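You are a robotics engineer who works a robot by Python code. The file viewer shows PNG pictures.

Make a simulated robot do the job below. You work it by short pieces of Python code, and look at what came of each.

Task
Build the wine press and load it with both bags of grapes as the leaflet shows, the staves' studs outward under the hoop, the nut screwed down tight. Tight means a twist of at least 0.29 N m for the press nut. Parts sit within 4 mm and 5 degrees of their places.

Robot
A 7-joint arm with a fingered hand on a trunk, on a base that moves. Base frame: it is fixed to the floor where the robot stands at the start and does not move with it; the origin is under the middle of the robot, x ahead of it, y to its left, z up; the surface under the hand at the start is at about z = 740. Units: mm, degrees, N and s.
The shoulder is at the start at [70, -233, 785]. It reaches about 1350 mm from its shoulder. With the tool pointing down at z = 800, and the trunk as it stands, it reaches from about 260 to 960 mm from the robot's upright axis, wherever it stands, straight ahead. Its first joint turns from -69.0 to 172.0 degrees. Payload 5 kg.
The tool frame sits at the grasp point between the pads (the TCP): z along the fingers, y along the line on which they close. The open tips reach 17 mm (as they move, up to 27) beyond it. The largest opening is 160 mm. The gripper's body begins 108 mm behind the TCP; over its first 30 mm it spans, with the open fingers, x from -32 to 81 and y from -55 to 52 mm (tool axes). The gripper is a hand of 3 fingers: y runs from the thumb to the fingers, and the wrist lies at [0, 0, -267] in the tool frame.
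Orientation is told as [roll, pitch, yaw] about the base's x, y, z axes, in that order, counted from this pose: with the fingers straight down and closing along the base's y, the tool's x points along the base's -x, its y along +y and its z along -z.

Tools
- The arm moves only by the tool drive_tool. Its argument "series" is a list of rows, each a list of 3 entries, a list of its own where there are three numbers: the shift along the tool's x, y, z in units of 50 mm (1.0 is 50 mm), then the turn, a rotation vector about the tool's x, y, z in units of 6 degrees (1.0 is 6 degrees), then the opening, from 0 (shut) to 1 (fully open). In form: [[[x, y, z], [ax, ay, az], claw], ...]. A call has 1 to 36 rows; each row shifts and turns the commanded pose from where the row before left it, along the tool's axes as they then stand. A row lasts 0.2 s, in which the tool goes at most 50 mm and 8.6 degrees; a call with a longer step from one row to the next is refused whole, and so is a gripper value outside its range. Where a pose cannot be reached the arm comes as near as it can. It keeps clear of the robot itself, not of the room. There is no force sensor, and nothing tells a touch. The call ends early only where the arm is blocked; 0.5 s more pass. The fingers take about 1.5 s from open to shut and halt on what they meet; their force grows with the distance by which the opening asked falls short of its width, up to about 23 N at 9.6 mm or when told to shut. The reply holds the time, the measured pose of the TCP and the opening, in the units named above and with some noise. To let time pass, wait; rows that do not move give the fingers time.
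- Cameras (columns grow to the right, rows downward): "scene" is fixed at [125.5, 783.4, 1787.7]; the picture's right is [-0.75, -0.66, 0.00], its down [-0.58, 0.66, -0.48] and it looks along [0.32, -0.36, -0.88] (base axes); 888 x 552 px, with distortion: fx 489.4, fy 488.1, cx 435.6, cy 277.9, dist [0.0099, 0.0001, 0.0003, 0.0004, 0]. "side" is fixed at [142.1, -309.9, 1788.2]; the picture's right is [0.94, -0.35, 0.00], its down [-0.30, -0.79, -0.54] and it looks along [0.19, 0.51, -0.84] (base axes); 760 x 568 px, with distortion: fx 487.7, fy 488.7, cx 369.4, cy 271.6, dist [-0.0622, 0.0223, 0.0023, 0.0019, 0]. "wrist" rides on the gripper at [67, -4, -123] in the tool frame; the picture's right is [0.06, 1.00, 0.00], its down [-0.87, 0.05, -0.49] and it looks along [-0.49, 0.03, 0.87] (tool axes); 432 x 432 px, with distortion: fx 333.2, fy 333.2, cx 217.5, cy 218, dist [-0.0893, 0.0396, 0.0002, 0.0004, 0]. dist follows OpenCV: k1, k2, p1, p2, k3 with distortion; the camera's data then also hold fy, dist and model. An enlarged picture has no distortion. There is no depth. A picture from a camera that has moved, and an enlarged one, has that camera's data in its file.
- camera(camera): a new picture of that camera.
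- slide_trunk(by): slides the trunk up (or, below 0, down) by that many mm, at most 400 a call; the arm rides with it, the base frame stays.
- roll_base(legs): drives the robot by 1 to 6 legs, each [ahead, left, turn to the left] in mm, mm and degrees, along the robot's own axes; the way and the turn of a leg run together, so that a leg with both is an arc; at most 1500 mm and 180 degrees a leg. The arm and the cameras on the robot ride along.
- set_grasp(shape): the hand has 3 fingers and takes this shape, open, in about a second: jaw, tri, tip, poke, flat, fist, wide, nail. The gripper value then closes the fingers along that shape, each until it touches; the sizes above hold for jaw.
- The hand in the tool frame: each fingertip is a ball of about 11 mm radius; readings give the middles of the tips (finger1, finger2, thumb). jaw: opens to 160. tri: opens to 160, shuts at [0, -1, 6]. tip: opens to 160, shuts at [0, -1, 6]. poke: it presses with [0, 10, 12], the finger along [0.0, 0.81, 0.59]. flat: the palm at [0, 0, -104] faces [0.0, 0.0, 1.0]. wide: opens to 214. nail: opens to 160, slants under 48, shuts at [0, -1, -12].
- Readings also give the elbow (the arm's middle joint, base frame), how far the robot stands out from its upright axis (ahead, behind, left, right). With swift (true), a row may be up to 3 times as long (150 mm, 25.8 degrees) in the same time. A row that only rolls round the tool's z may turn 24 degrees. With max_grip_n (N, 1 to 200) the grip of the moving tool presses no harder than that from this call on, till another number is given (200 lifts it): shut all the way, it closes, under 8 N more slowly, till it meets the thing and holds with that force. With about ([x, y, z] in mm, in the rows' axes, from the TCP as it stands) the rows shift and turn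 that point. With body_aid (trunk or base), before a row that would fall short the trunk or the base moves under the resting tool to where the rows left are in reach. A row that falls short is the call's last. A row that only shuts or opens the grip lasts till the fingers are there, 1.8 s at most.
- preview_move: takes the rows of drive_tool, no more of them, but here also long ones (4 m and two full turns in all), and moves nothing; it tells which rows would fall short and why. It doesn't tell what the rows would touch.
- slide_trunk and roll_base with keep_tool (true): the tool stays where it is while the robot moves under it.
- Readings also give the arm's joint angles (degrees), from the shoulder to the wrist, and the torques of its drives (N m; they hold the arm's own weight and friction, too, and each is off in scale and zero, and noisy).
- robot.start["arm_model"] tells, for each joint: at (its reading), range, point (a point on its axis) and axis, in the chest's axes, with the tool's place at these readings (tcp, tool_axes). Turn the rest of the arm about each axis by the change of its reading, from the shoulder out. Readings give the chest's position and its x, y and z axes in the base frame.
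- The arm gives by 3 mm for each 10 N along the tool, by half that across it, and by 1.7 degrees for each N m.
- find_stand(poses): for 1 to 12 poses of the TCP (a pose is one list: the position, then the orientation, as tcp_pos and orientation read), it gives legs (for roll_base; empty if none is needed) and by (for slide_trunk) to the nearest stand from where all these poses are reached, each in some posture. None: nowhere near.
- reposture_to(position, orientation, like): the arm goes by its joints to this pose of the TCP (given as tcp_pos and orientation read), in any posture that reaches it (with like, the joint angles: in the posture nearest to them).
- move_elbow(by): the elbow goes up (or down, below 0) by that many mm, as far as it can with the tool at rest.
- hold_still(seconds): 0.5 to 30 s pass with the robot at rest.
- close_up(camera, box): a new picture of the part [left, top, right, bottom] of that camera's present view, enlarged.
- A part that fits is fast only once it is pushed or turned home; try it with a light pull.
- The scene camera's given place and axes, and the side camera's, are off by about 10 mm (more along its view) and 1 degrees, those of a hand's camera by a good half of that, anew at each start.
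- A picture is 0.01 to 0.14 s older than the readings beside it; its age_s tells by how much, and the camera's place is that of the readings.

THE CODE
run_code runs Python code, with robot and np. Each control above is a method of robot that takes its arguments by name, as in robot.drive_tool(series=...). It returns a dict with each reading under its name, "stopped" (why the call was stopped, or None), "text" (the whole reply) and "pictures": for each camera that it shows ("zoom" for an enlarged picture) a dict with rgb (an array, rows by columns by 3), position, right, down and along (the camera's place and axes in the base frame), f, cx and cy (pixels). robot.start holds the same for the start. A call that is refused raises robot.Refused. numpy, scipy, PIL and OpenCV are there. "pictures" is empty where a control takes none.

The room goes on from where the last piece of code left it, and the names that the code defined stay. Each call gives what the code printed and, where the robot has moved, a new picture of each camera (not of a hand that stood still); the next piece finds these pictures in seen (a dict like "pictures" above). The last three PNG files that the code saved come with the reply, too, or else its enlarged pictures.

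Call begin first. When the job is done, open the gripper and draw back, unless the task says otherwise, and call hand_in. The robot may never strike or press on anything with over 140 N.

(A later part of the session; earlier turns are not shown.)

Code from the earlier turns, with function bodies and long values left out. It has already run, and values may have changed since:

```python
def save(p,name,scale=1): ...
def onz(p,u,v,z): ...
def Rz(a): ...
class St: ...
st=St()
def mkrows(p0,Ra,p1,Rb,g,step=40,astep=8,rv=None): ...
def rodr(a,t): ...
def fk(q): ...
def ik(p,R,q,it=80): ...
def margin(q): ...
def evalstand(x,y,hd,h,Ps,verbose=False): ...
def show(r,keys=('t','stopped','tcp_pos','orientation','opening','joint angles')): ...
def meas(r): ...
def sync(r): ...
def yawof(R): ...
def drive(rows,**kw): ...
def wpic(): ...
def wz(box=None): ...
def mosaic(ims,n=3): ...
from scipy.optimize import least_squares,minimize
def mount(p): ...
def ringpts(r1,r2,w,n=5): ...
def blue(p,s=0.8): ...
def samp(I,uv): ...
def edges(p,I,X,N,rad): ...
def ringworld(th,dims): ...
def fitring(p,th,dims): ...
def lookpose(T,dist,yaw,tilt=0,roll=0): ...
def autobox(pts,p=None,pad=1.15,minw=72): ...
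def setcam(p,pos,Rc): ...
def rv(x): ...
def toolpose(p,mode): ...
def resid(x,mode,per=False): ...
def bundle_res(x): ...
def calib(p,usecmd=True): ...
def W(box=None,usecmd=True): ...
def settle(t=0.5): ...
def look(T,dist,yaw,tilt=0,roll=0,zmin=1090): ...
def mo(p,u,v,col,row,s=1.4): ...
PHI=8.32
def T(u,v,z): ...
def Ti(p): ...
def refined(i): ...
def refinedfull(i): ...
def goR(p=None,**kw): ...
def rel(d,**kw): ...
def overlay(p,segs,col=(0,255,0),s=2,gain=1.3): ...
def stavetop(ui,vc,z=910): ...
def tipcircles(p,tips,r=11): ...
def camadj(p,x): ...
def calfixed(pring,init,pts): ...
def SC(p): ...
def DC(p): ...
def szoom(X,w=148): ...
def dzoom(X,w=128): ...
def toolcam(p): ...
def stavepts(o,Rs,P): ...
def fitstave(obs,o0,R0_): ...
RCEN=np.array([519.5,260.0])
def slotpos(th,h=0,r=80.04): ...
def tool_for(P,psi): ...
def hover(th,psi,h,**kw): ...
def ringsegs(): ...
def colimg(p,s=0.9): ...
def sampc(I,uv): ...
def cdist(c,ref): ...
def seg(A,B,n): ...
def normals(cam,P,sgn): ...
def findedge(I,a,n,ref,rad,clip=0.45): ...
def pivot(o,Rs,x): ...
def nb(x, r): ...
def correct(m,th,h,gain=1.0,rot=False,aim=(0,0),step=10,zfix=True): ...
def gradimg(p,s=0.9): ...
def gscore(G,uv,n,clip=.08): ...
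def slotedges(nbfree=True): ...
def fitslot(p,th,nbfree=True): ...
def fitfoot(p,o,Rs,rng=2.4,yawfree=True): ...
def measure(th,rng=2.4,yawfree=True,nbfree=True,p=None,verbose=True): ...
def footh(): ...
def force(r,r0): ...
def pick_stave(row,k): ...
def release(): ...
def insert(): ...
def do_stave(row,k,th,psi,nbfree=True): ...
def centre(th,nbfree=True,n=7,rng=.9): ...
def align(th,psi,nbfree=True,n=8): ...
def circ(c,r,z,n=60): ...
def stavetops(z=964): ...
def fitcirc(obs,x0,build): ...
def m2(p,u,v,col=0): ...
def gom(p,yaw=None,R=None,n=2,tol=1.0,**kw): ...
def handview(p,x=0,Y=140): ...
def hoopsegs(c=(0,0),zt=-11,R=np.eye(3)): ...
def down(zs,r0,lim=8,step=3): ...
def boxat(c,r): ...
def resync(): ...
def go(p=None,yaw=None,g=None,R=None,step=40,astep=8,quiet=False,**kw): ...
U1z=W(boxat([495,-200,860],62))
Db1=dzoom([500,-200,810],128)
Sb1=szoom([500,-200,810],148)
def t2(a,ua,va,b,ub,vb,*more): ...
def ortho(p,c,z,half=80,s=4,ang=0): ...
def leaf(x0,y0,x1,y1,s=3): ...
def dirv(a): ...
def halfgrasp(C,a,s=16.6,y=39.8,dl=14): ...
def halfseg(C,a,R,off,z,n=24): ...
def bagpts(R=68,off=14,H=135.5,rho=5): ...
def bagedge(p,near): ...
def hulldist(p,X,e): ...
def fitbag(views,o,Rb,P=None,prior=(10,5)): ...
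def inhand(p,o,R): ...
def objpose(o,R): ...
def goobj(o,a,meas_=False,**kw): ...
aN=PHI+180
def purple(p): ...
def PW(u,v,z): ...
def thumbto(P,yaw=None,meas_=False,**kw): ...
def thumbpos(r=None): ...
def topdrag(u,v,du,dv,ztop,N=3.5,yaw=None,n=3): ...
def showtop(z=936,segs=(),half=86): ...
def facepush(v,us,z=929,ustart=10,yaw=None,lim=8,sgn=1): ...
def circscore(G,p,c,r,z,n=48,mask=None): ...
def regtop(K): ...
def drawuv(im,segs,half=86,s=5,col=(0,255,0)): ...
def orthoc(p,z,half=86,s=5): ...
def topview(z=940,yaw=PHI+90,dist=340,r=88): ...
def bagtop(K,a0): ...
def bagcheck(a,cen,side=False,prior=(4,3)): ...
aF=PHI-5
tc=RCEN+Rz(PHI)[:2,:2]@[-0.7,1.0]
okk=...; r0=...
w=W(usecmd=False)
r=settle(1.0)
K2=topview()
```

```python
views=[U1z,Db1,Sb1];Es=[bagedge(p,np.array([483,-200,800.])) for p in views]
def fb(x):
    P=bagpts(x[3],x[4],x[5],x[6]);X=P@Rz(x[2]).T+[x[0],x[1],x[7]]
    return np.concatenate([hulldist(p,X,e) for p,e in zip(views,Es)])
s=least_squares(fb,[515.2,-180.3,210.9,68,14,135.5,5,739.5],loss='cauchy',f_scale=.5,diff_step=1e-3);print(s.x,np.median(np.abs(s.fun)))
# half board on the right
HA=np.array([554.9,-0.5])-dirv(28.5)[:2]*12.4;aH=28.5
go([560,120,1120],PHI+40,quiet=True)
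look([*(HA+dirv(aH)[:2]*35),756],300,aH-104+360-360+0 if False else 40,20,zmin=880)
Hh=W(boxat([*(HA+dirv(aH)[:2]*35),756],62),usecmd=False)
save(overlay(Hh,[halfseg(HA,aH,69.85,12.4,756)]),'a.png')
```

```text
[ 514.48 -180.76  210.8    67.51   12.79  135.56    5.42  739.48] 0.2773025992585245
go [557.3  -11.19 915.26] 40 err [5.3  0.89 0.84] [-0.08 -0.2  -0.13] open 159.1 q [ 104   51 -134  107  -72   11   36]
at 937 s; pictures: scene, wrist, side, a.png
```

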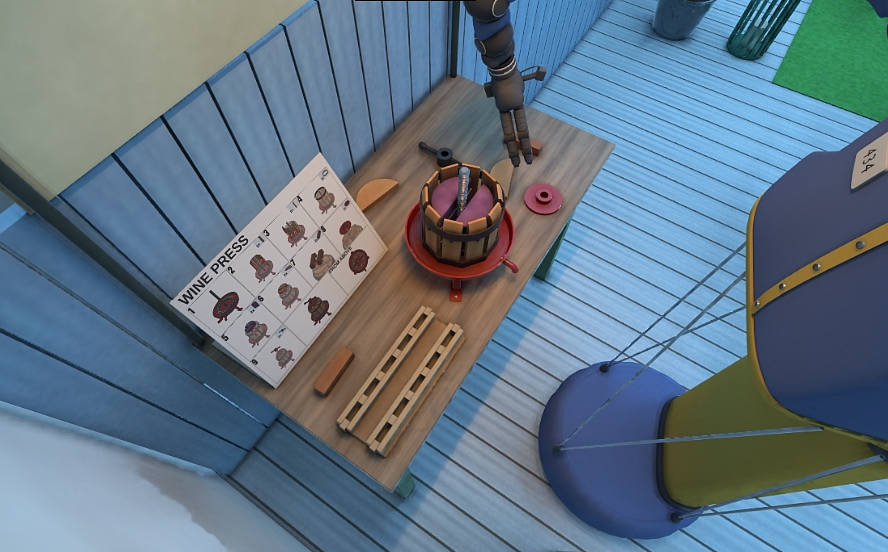

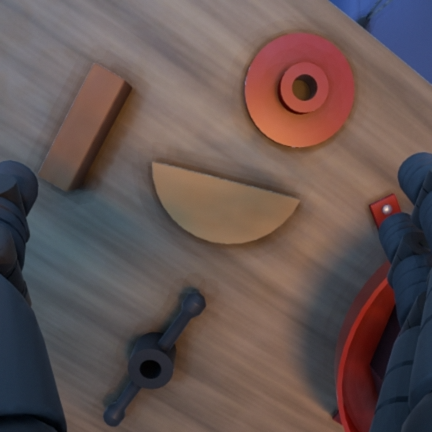

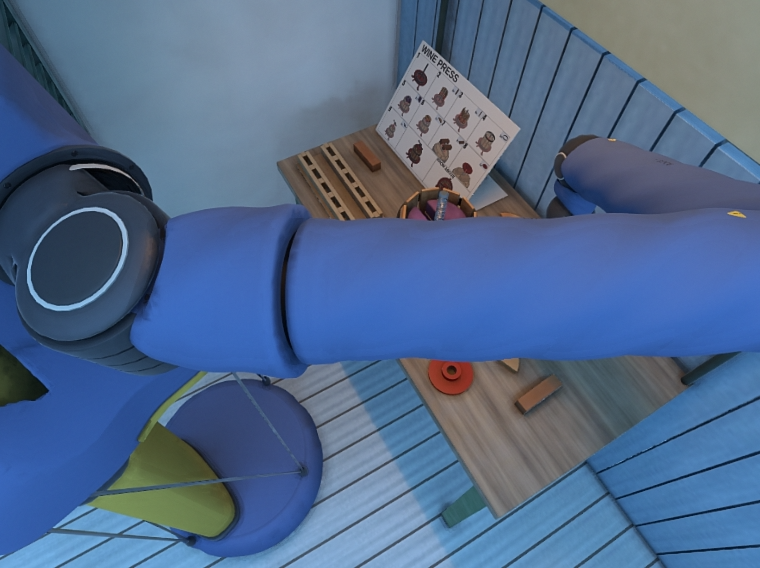

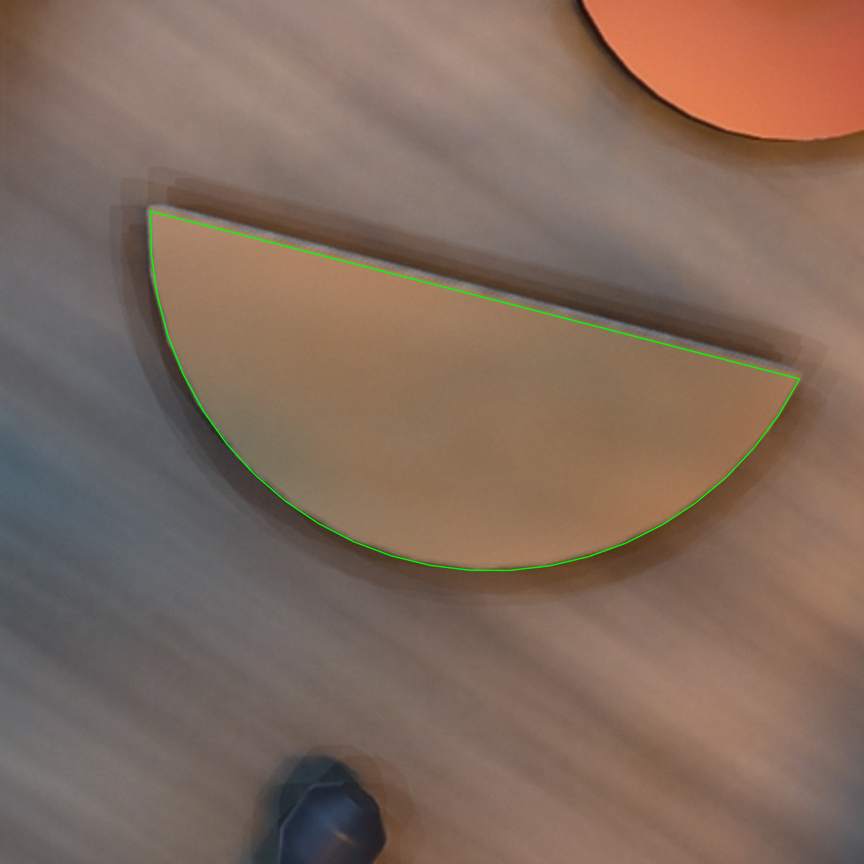

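```python
import inspect
a=robot.camera(camera='scene')['pictures']['scene'];b=robot.camera(camera='side')['pictures']['side']
save(a,'s.png',1.6);save(b,'d.png',1.6)
```

```text
at 937 s; pictures: s.png, d.png
```

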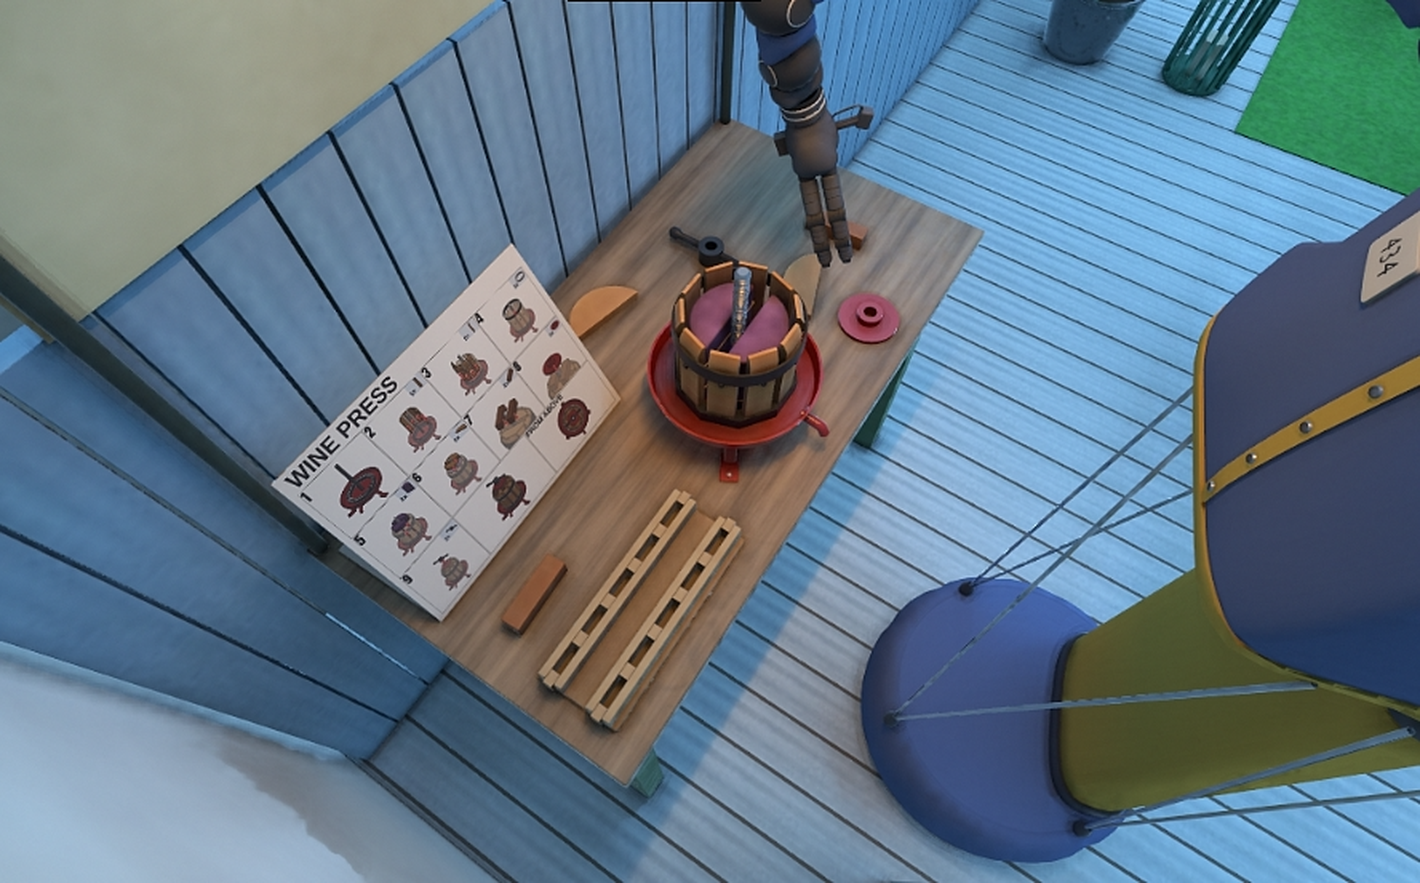

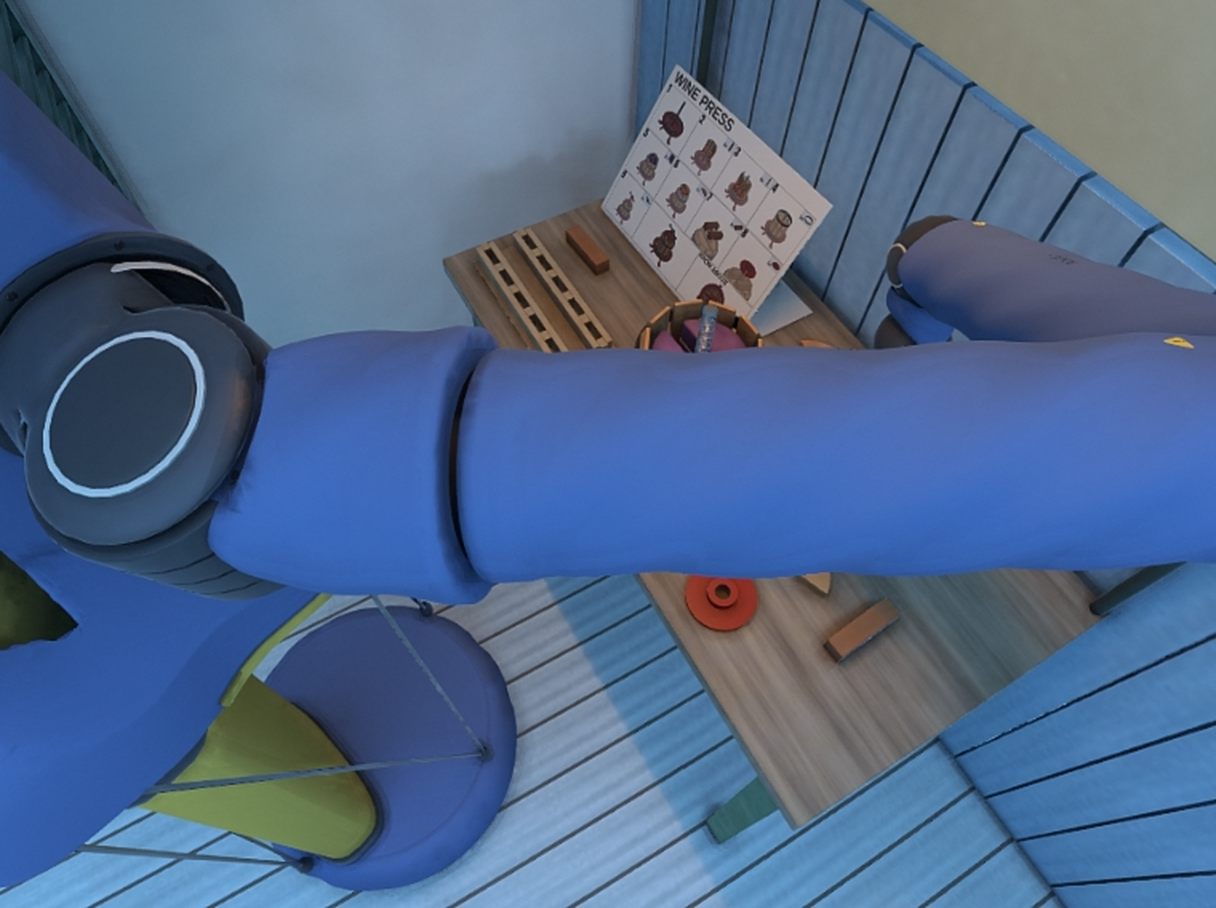

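```python
go([540,20,1110],40)
topdrag(-27,8,2.5,0,939,N=6)
K=topview(939)
im=orthoc(K,939)
C=np.array([*RCEN,0])
drawuv(im,[halfseg(RCEN,PHI,67.5,12.8,939),halfseg(RCEN,aN,67.5,12.8,939)])
save(im,'a.png')
```

```text
go [ 540.   20. 1110.] 40 err [ 0.4  0.2 -0.6] [-0.04 -0.42 -0.1 ] open 159.1 q [ 123   64 -127  128  -77    6   45]
at [399.2, 253.9, 1079.8] [-0.1, 0.3, 98.3] open 159.1 q [ 113   34 -119  134  -66    3   22]
at [398.9, 250.1, 965.4] [-0.1, 0.2, 98.3] open 159.1 q [ 103   32 -124  130  -62   -8   19]
pressed 947.0 [-25.94   9.18 951.41] [ 0.67 -0.55  6.44]
[-25.89   9.89 949.42] [ 0.46 -0.17  5.75]
[-26.31  10.47 949.59] [0.71 1.27 6.62]
[-25.45  10.25 951.  ] [ 0.08 -0.23  6.88]
reg [1.49 0.75 0.25]
at 964 s; pictures: scene, wrist, side, a.png
```

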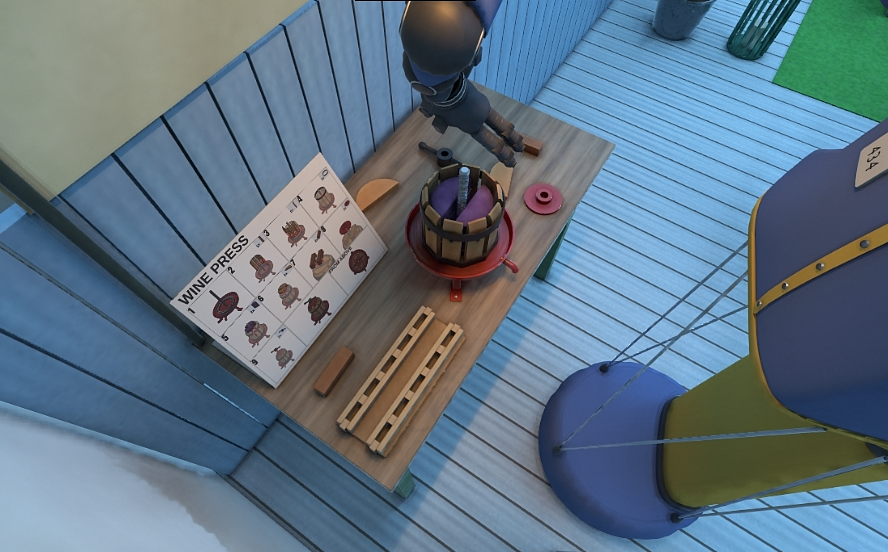

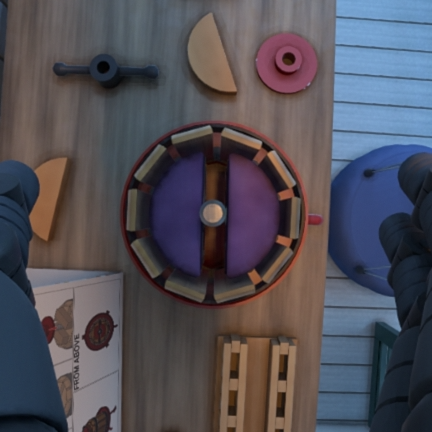

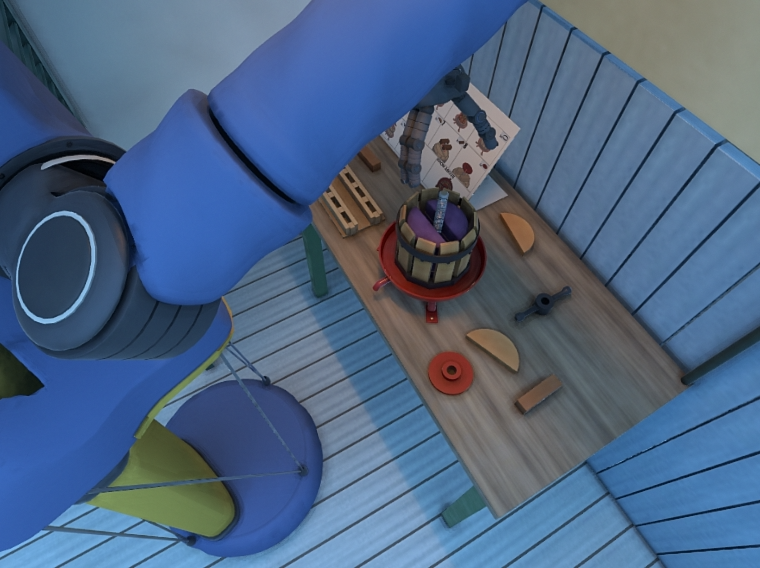

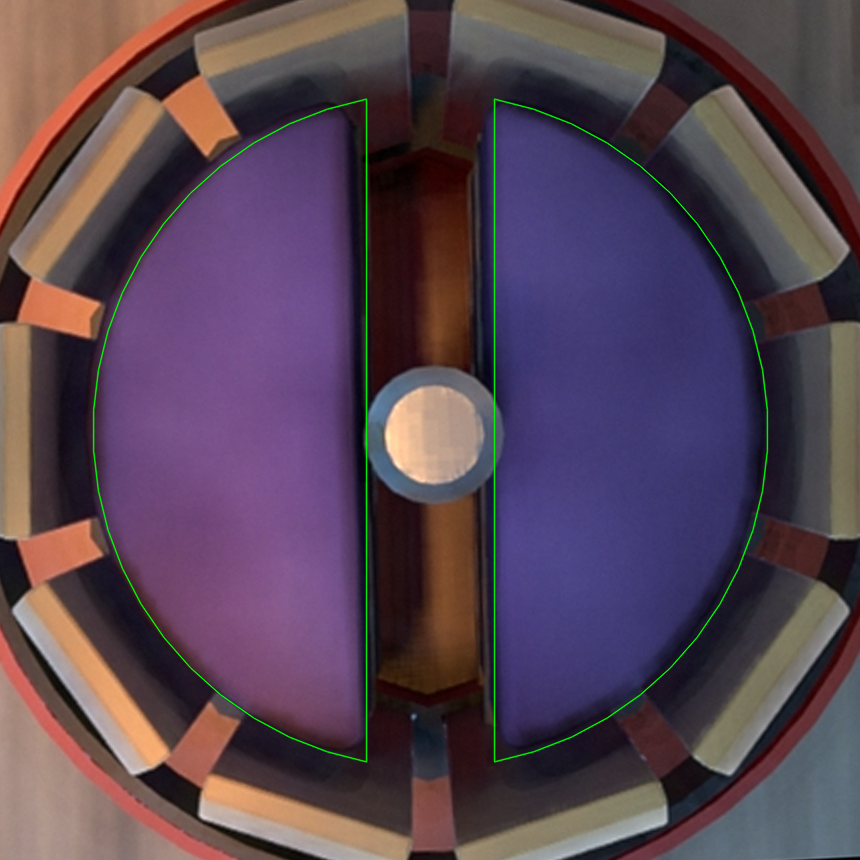

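```python
print(HA,aH)
HA2=np.array(HA[:2])-0.7*dirv(aH)[:2]
pg,yg=halfgrasp(HA2,aH,s=-21,y=39,dl=-8);print(pg,yg)
go([560,20,1110],40,g=0.55)
go([pg[0],pg[1],950],yg)
r=gom([pg[0],pg[1],790],yg)
w=W(autobox(halfseg(HA2,aH,69.85,12.4,756),pad=1.2),usecmd=False)
print(r['fingertips'])
save(overlay(w,[halfseg(HA2,aH,69.85,12.4,756)]+tipcircles(w,r['fingertips'])),'a.png')
```

```text
[544.    -6.42] 28.5
[587.68  -6.6    0.  ] -53.5
go [ 560.   20. 1110.] 40 err [ 1.2 -0.8 -0.5] [-0.15 -0.13  0.1 ] open 88.4 q [ 129   61 -137  125  -71    8   43]
go [587.68  -6.6  950.  ] -53.5 err [ 1.92  1.   -0.7 ] [ 0.04 -0.22  0.3 ] open 88.5 q [ 104   65 -126  116  -66   -5  127]
at [588.6, -7.1, 789.5] [0.4, -0.1, -53.3] open 88.6 q [  88   60 -126  107  -54  -12  122]
[[14.7, 53.9, 7.0], [-14.8, 53.4, 7.2], [-0.4, -56.2, 5.6]]
at 974 s; pictures: scene, wrist, side, a.png
```

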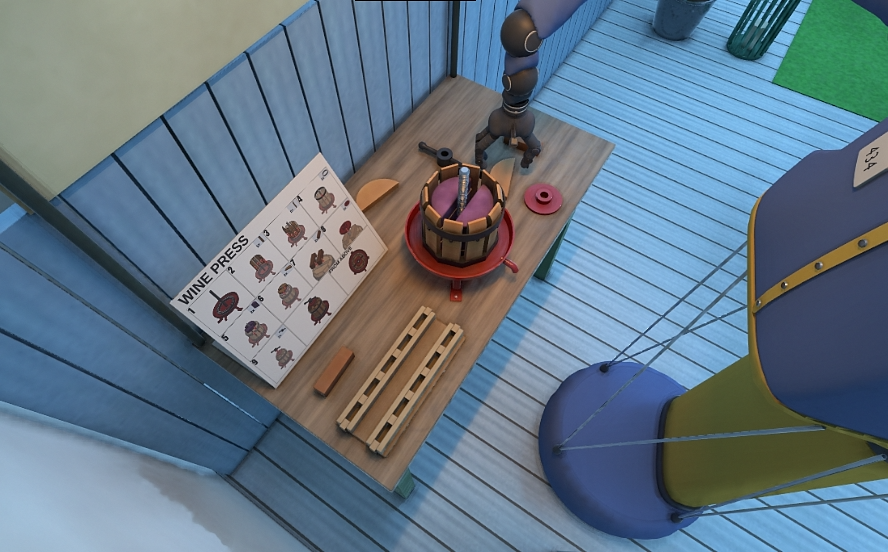

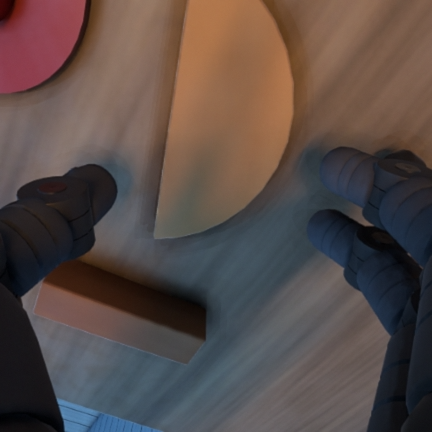

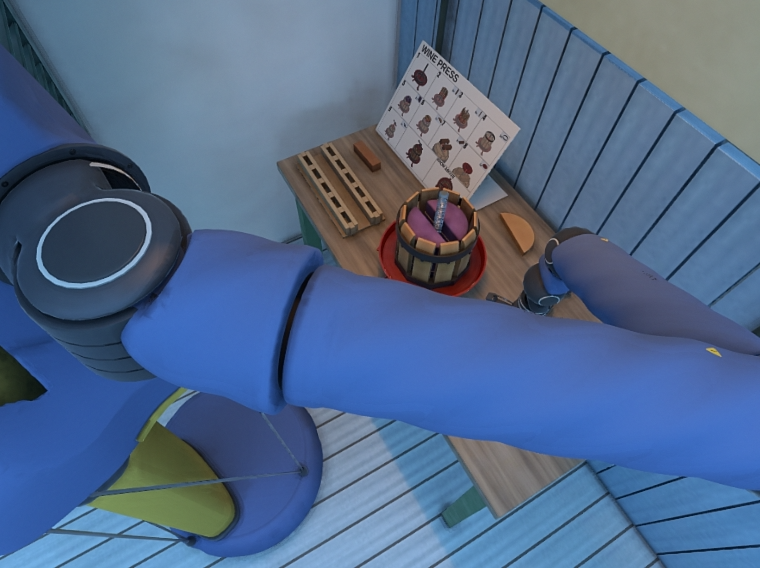

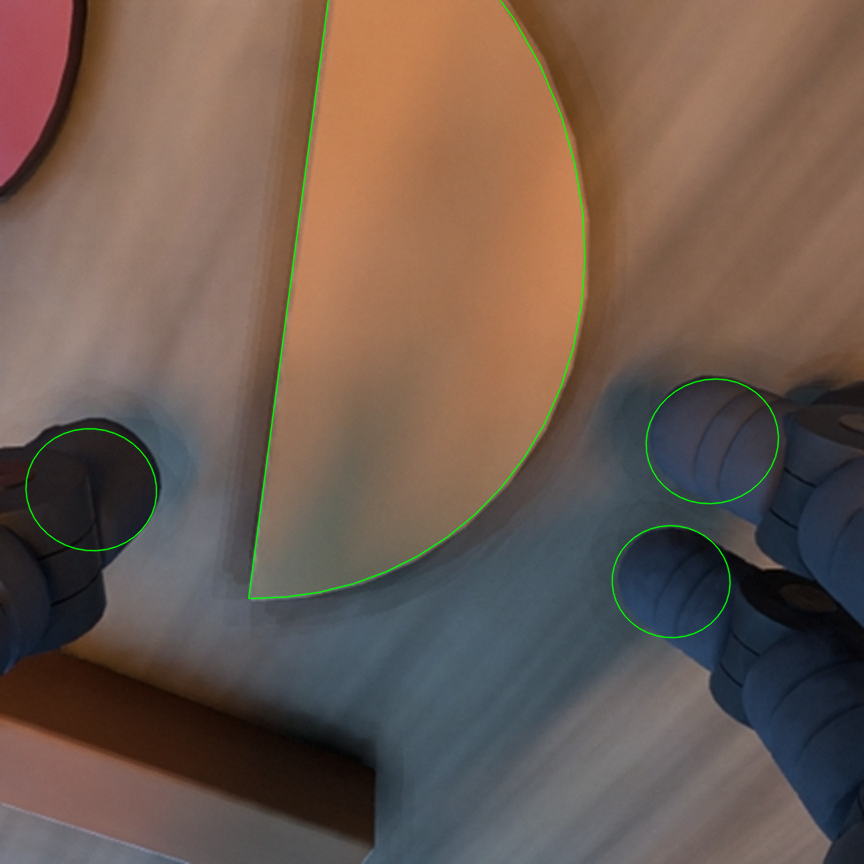

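```python
goR(g=0.47,quiet=True)
r=gom([pg[0],pg[1],772],step=8)
r0=gom([pg[0],pg[1],767],step=3)
down([765,763,762,761,760,759,758,757,756],r0,lim=3.5)
print(st.last['fingertips'])
```

```text
at [586.9, -7.5, 772.2] [0.4, -0.1, -53.3] open 74.8 q [  85   61 -123  106  -54  -13  121]
at [588.5, -5.9, 767.4] [0.4, -0.1, -53.3] open 74.8 q [  84   60 -123  106  -54  -13  120]
765 [588.5, -7.6, 766.7] [ 0.   -0.11  0.43] 74.8
763 [588.5, -6.0, 762.7] [-0.1  -0.27  0.46] 74.8
762 [587.7, -6.3, 762.3] [ 0.35 -0.35  0.15] 74.8
761 [587.6, -6.6, 761.9] [ 0.34 -0.35  0.24] 74.8
760 [587.6, -5.7, 761.7] [-0.47 -0.39  0.88] 74.8
759 [587.9, -6.2, 759.8] [ 0.53 -0.23 -0.06] 74.8
758 [586.8, -5.3, 758.2] [ 0.21 -0.1   0.9 ] 74.8
757 [587.0, -5.2, 757.9] [ 0.46 -0.23  2.02] 74.6
756 [586.7, -5.5, 757.8] [0.69 0.22 1.93] 75.1
[[15.3, 48.5, 6.7], [-14.9, 48.0, 5.8], [-0.3, -49.3, 5.2]]
at 989 s; pictures: scene, wrist, side
```

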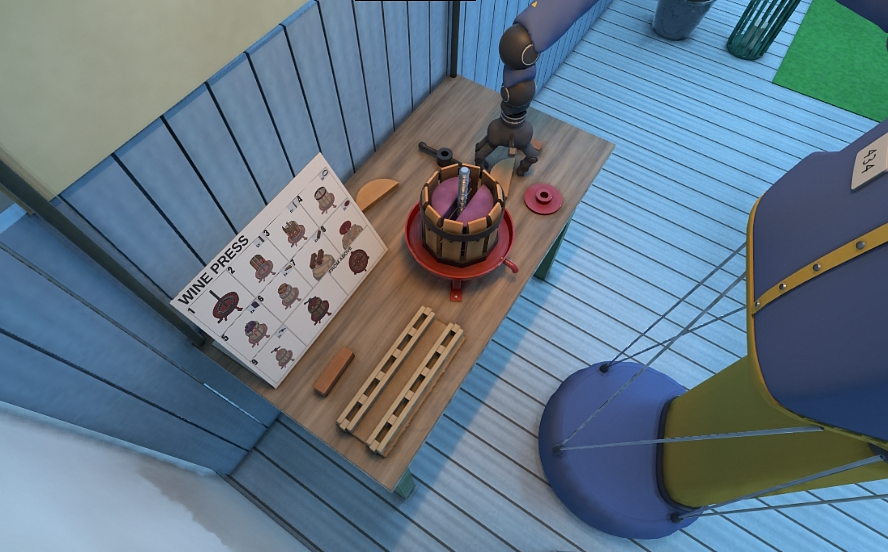

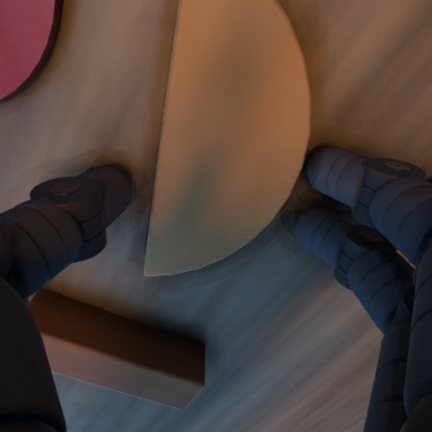

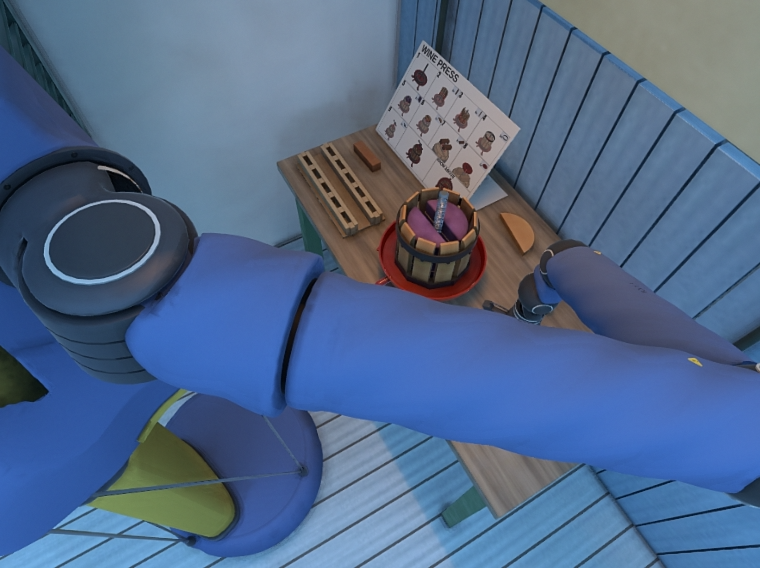

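```python
rel([0,0,2.2],quiet=True);r=settle();print(r['tcp_pos'])
for g in [0.41,0.37,0.33,0.29,0.25,0.15]:
    r=goR(g=g,quiet=True,max_grip_n=12);r=settle();print(g,r['opening'],r['fingertips'],force(r,r0))
w0=W([40,0,400,360],usecmd=False)
rel([0,0,8],step=4,quiet=True);rel([0,0,20],step=8,quiet=True);r=settle();print(r['opening'],r['fingertips'],force(r,r0))
w=W([40,0,400,360],usecmd=False)
save(mosaic([overlay(w0,[halfseg(HA2,aH,69.85,12.4,756)]),overlay(w,[halfseg(HA2,aH,69.85,12.4,784)])],2),'a.png')
```

```text
[587.0, -5.6, 758.4]
0.41 65.3 [[15.5, 43.3, 6.7], [-15.0, 43.7, 5.9], [-0.1, -43.6, 5.6]] [ 0.58 -0.12  0.37]
0.37 60.3 [[14.6, 40.3, 6.1], [-14.6, 39.9, 5.5], [0.1, -41.5, 4.6]] [-0.1  -0.23  0.62]
0.33 53.2 [[15.0, 39.5, 6.1], [-14.6, 34.9, 6.1], [0.2, -39.5, 4.8]] [ 0.18 -0.15  1.13]
0.29 48.7 [[15.0, 38.0, 7.1], [-15.6, 29.7, 5.0], [0.4, -37.5, 5.1]] [-0.19 -0.57  1.72]
0.25 47.8 [[15.0, 38.0, 7.1], [-15.0, 29.6, 4.8], [0.0, -36.3, 4.7]] [-0.51 -0.55  0.98]
0.15 47.8 [[15.0, 38.0, 7.1], [-15.0, 29.6, 4.8], [0.0, -36.3, 4.7]] [-0.12 -0.48  1.37]
47.8 [[15.0, 38.0, 7.1], [-15.0, 29.6, 4.8], [0.0, -36.3, 4.7]] [-1.29 -0.67  2.01]
at 1001 s; pictures: scene, wrist, side, a.png
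```

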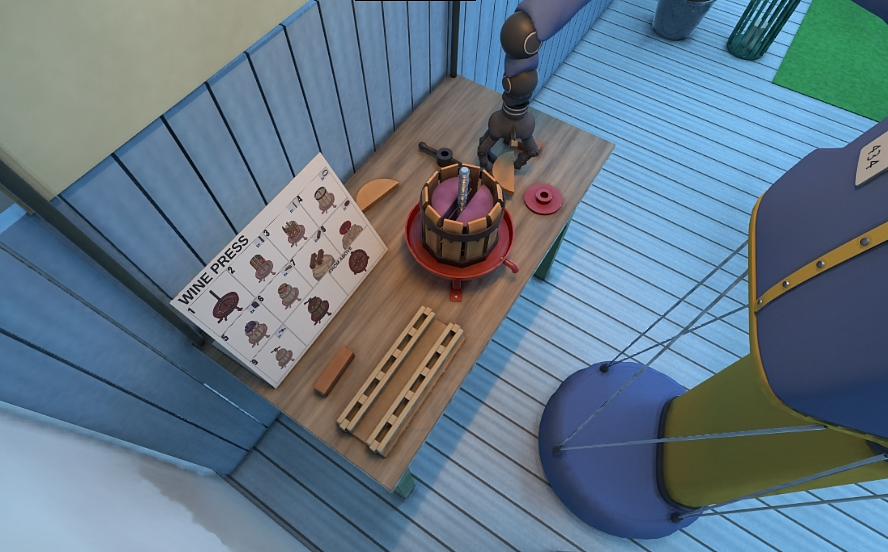

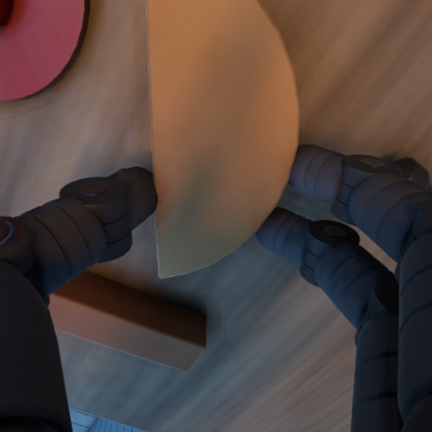

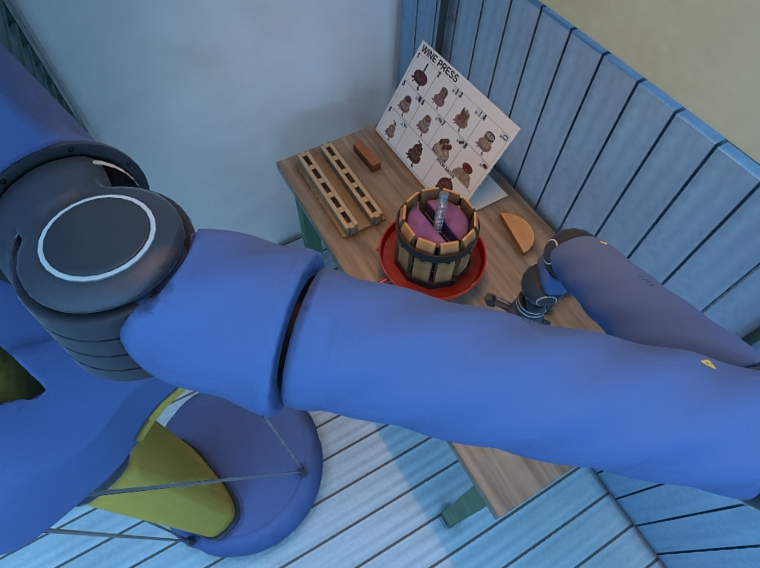

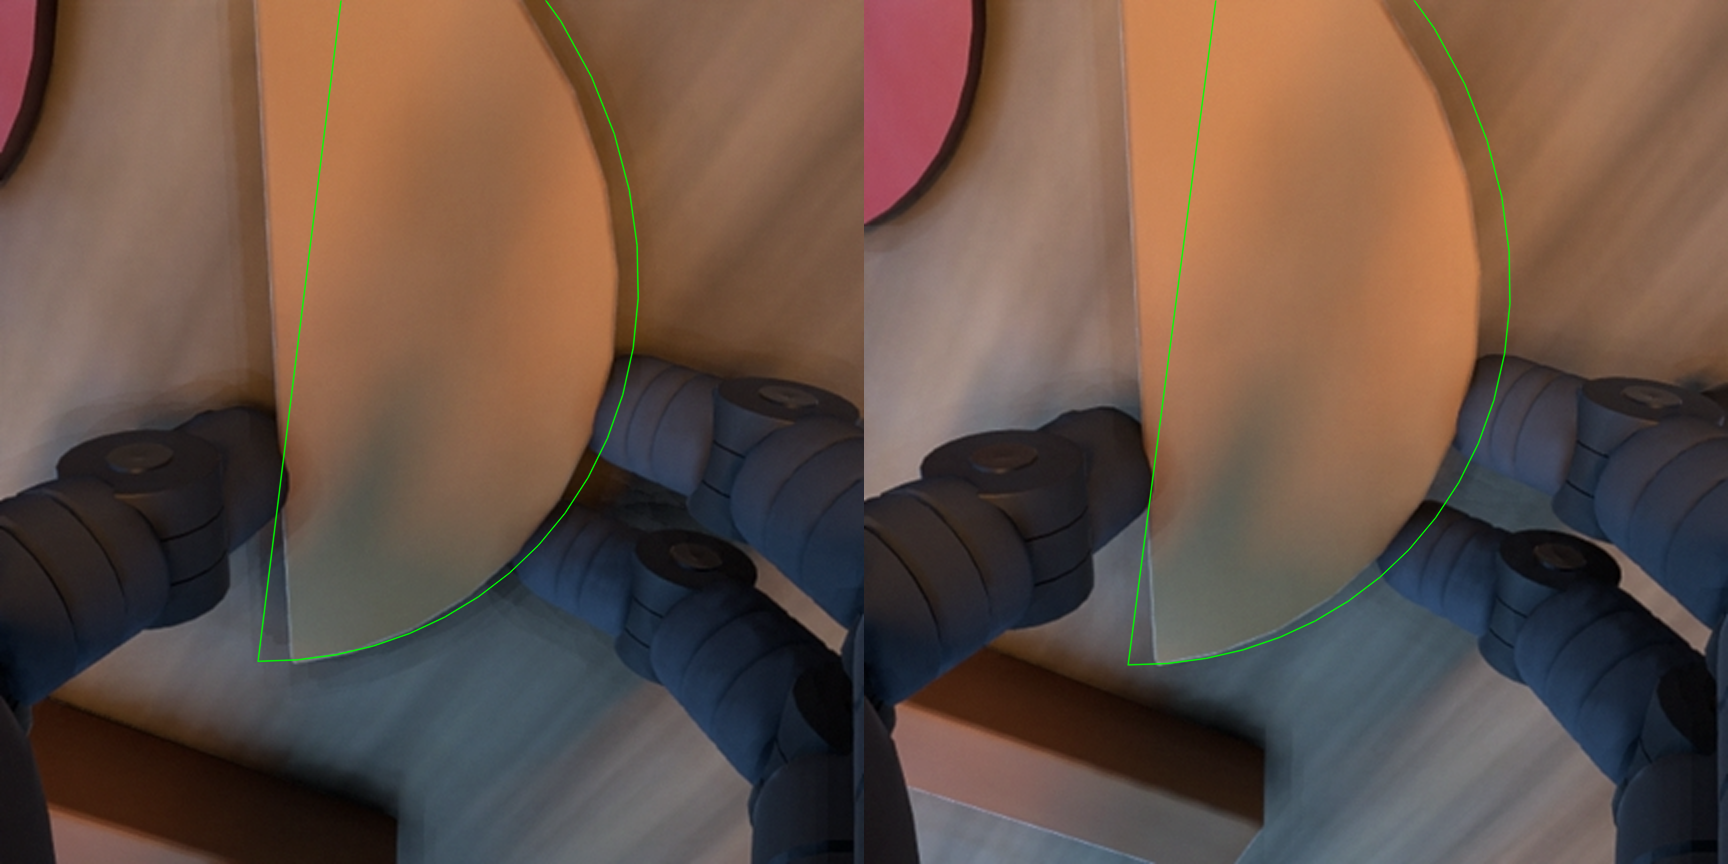

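```python
from scipy.optimize import least_squares
def fithalf(w,flat,arc,corner,z,x0,R=69.85,off=12.4,col=0):
    F=np.array([onz(*m2(w,u,v,col),z)[:2] for u,v in flat+corner]);A=np.array([onz(*m2(w,u,v,col),z)[:2] for u,v in arc+corner])
    f=lambda x:np.r_[(F-x[:2])@dirv(x[2])[:2]-off,np.linalg.norm(A-x[:2],axis=1)-R]
    s=least_squares(f,x0);print(s.x,np.round(s.fun,1));return s.x
zt=w['tp'][2]-2.3
x=fithalf(w,[(1120,2),(1140,400)],[(1382,2),(1463,180),(1479,275),(1476,355),(1432,487),(1370,572),(1290,628),(1230,652)],[(1157,664)],zt,[*HA2,36],col=1)
st.bo,st.bR=inhand(w,np.array([x[0],x[1],zt]),Rz(x[2]));print(st.bo,st.bR)
print('thumb in board frame',st.bR.T@(np.array([0,-36.3,4.7])-st.bo),'f1',st.bR.T@(np.array([15,38,7.1])-st.bo),'f2',st.bR.T@(np.array([-15,29.6,4.8])-st.bo))
rel([0,0,100],quiet=True);go([570,20,1085],yg)
go([540,80,1085],60)
goobj(PW(-2,0,1085),aN,meas_=True)
w=W([0,0,432,432],usecmd=False)
def objnow(w): 
    o=w['tp']+w['tR']@st.bo;R=w['tR']@st.bR;return o,np.degrees(np.arctan2(R[1,0],R[0,0]))
o,a=objnow(w);print(Ti(o-[*RCEN,0]),a%360)
save(overlay(w,[halfseg(o,a,69.85,12.4,o[2]),circ(RCEN,7.3,1037.9),circ(RCEN,74.2,964)]),'a.png')
```

```text
[540.46 -10.68  37.71] [-0.3 -0.6 -0.1  0.8 -0.1 -0.1 -0.  -0.1  0.6  0.5  0.3 -0.5]
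[ 24.18 -39.46   2.05] [[ 0.02  1.   -0.  ]
 [ 1.   -0.02  0.  ]
 [ 0.   -0.   -1.  ]]
thumb in board frame [  2.79 -24.23  -2.58] f1 [ 77.33 -10.43  -4.65] f2 [ 68.44 -40.29  -2.32]
go [ 570.   20. 1085.] -53.5 err [ 3.9  1.3 -1.8] [-0.02 -0.14  0.1 ] open 47.8 q [ 109   66 -114  122  -81    3  134]
go [ 540.   80. 1085.] 60 err [2.4 2.3 0. ] [ 0.04 -0.14 -0.  ] open 47.7 q [ 114   58 -121  126  -75    4   30]
at [474.5, 277.9, 1087.9] [0.1, -0.2, 97.3] open 47.4 q [ 110   36 -116  124  -70    6   13]
[  -1.95   -1.46 1085.47] 188.21234037392514
at 1010 s; pictures: scene, wrist, side, a.png
```

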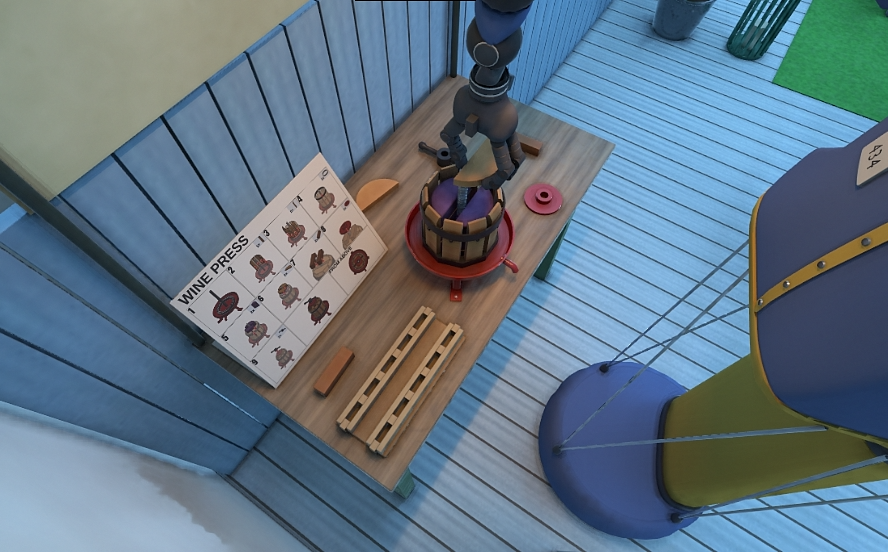

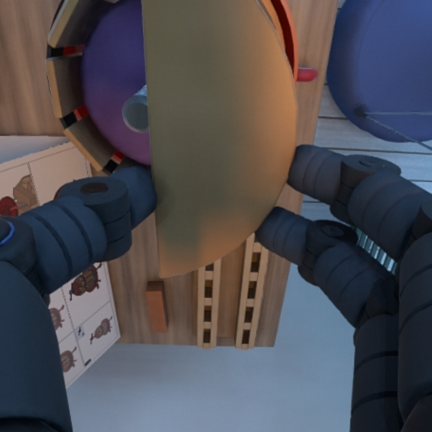

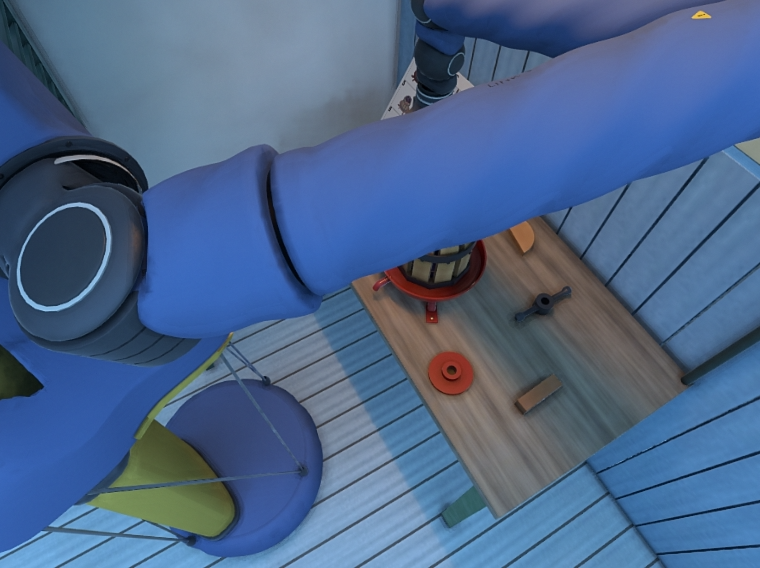

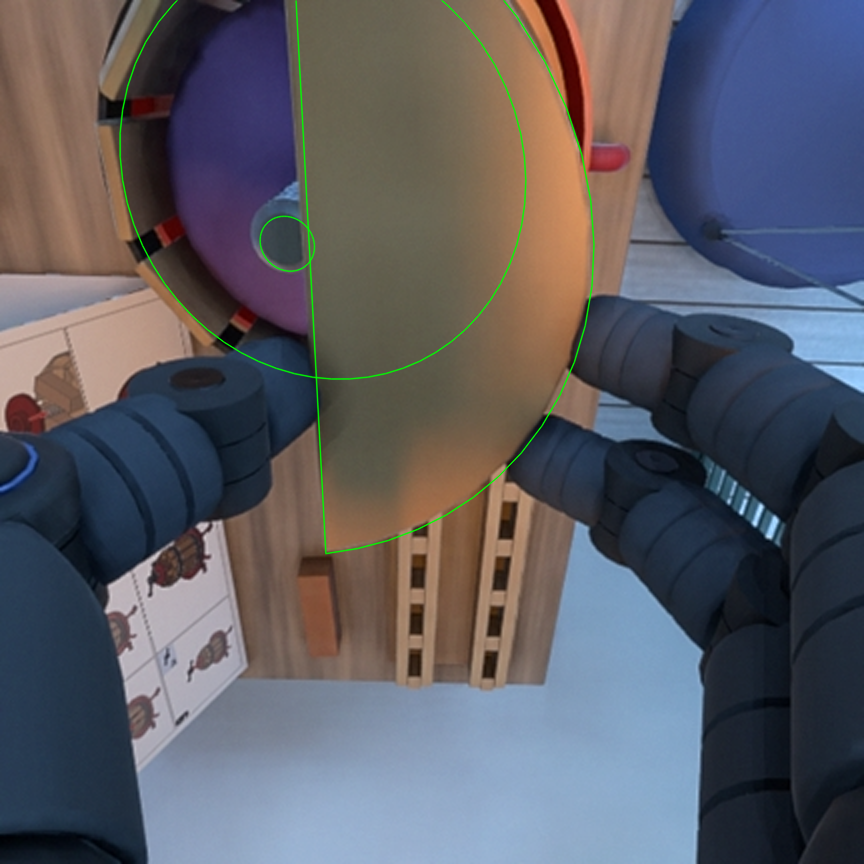

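```python
r0=goobj(PW(-2,1.5,1064),aN-2,meas_=True)
def downo(zs,r0,lim=5,u=-2,v=1.5,a=None,step=4):
    for z in zs:
        goobj(PW(u,v,z),a,quiet=True,step=step);r=settle();F=force(r,r0);p,R=meas(r);print(z,np.round(Ti(p+R@st.bo-[*RCEN,0]),1),np.round(Ti(F),1),r['opening'])
        if F[2]>lim or np.hypot(*F[:2])>lim+3: return False
    return True
ok=downo([1056,1050,1044,1036,1028,1018,1005,994],r0,a=aN-2)
w=W([0,0,432,432],usecmd=False);o,a=objnow(w)
save(overlay(w,[halfseg(o,a,69.85,12.4,o[2]),circ(RCEN,7.3,1037.9),circ(RCEN,74.2,964)]),'a.png')
save(szoom(PW(0,0,980),110),'b.png')
```

```text
at [475.2, 281.5, 1066.4] [0.3, -0.1, 95.5] open 47.4 q [ 108   35 -116  123  -69    4   14]
1056 [  -1.8    3.2 1056.5] [ 1.5  1.1 -2.1] 47.4
1050 [  -0.7    2.7 1048.8] [ 1.2  1.  -1.1] 47.4
1044 [  -2.3    3.3 1042.9] [ 1.6  1.5 -2.1] 47.4
1036 [   0.1    3.6 1034.8] [ 2.   1.3 -3. ] 47.4
1028 [  -1.5    2.8 1028.8] [ 2.2  1.1 -2.4] 47.4
1018 [  -1.6    1.7 1018.3] [ 2.6  1.1 -3. ] 47.4
1005 [  -0.1    3.3 1003.9] [ 2.4  0.9 -3.5] 47.4
994 [ -0.4   3.3 995.6] [ 3.2  1.5 -4. ] 47.4
at 1023 s; pictures: scene, wrist, side, a.png, b.png
```

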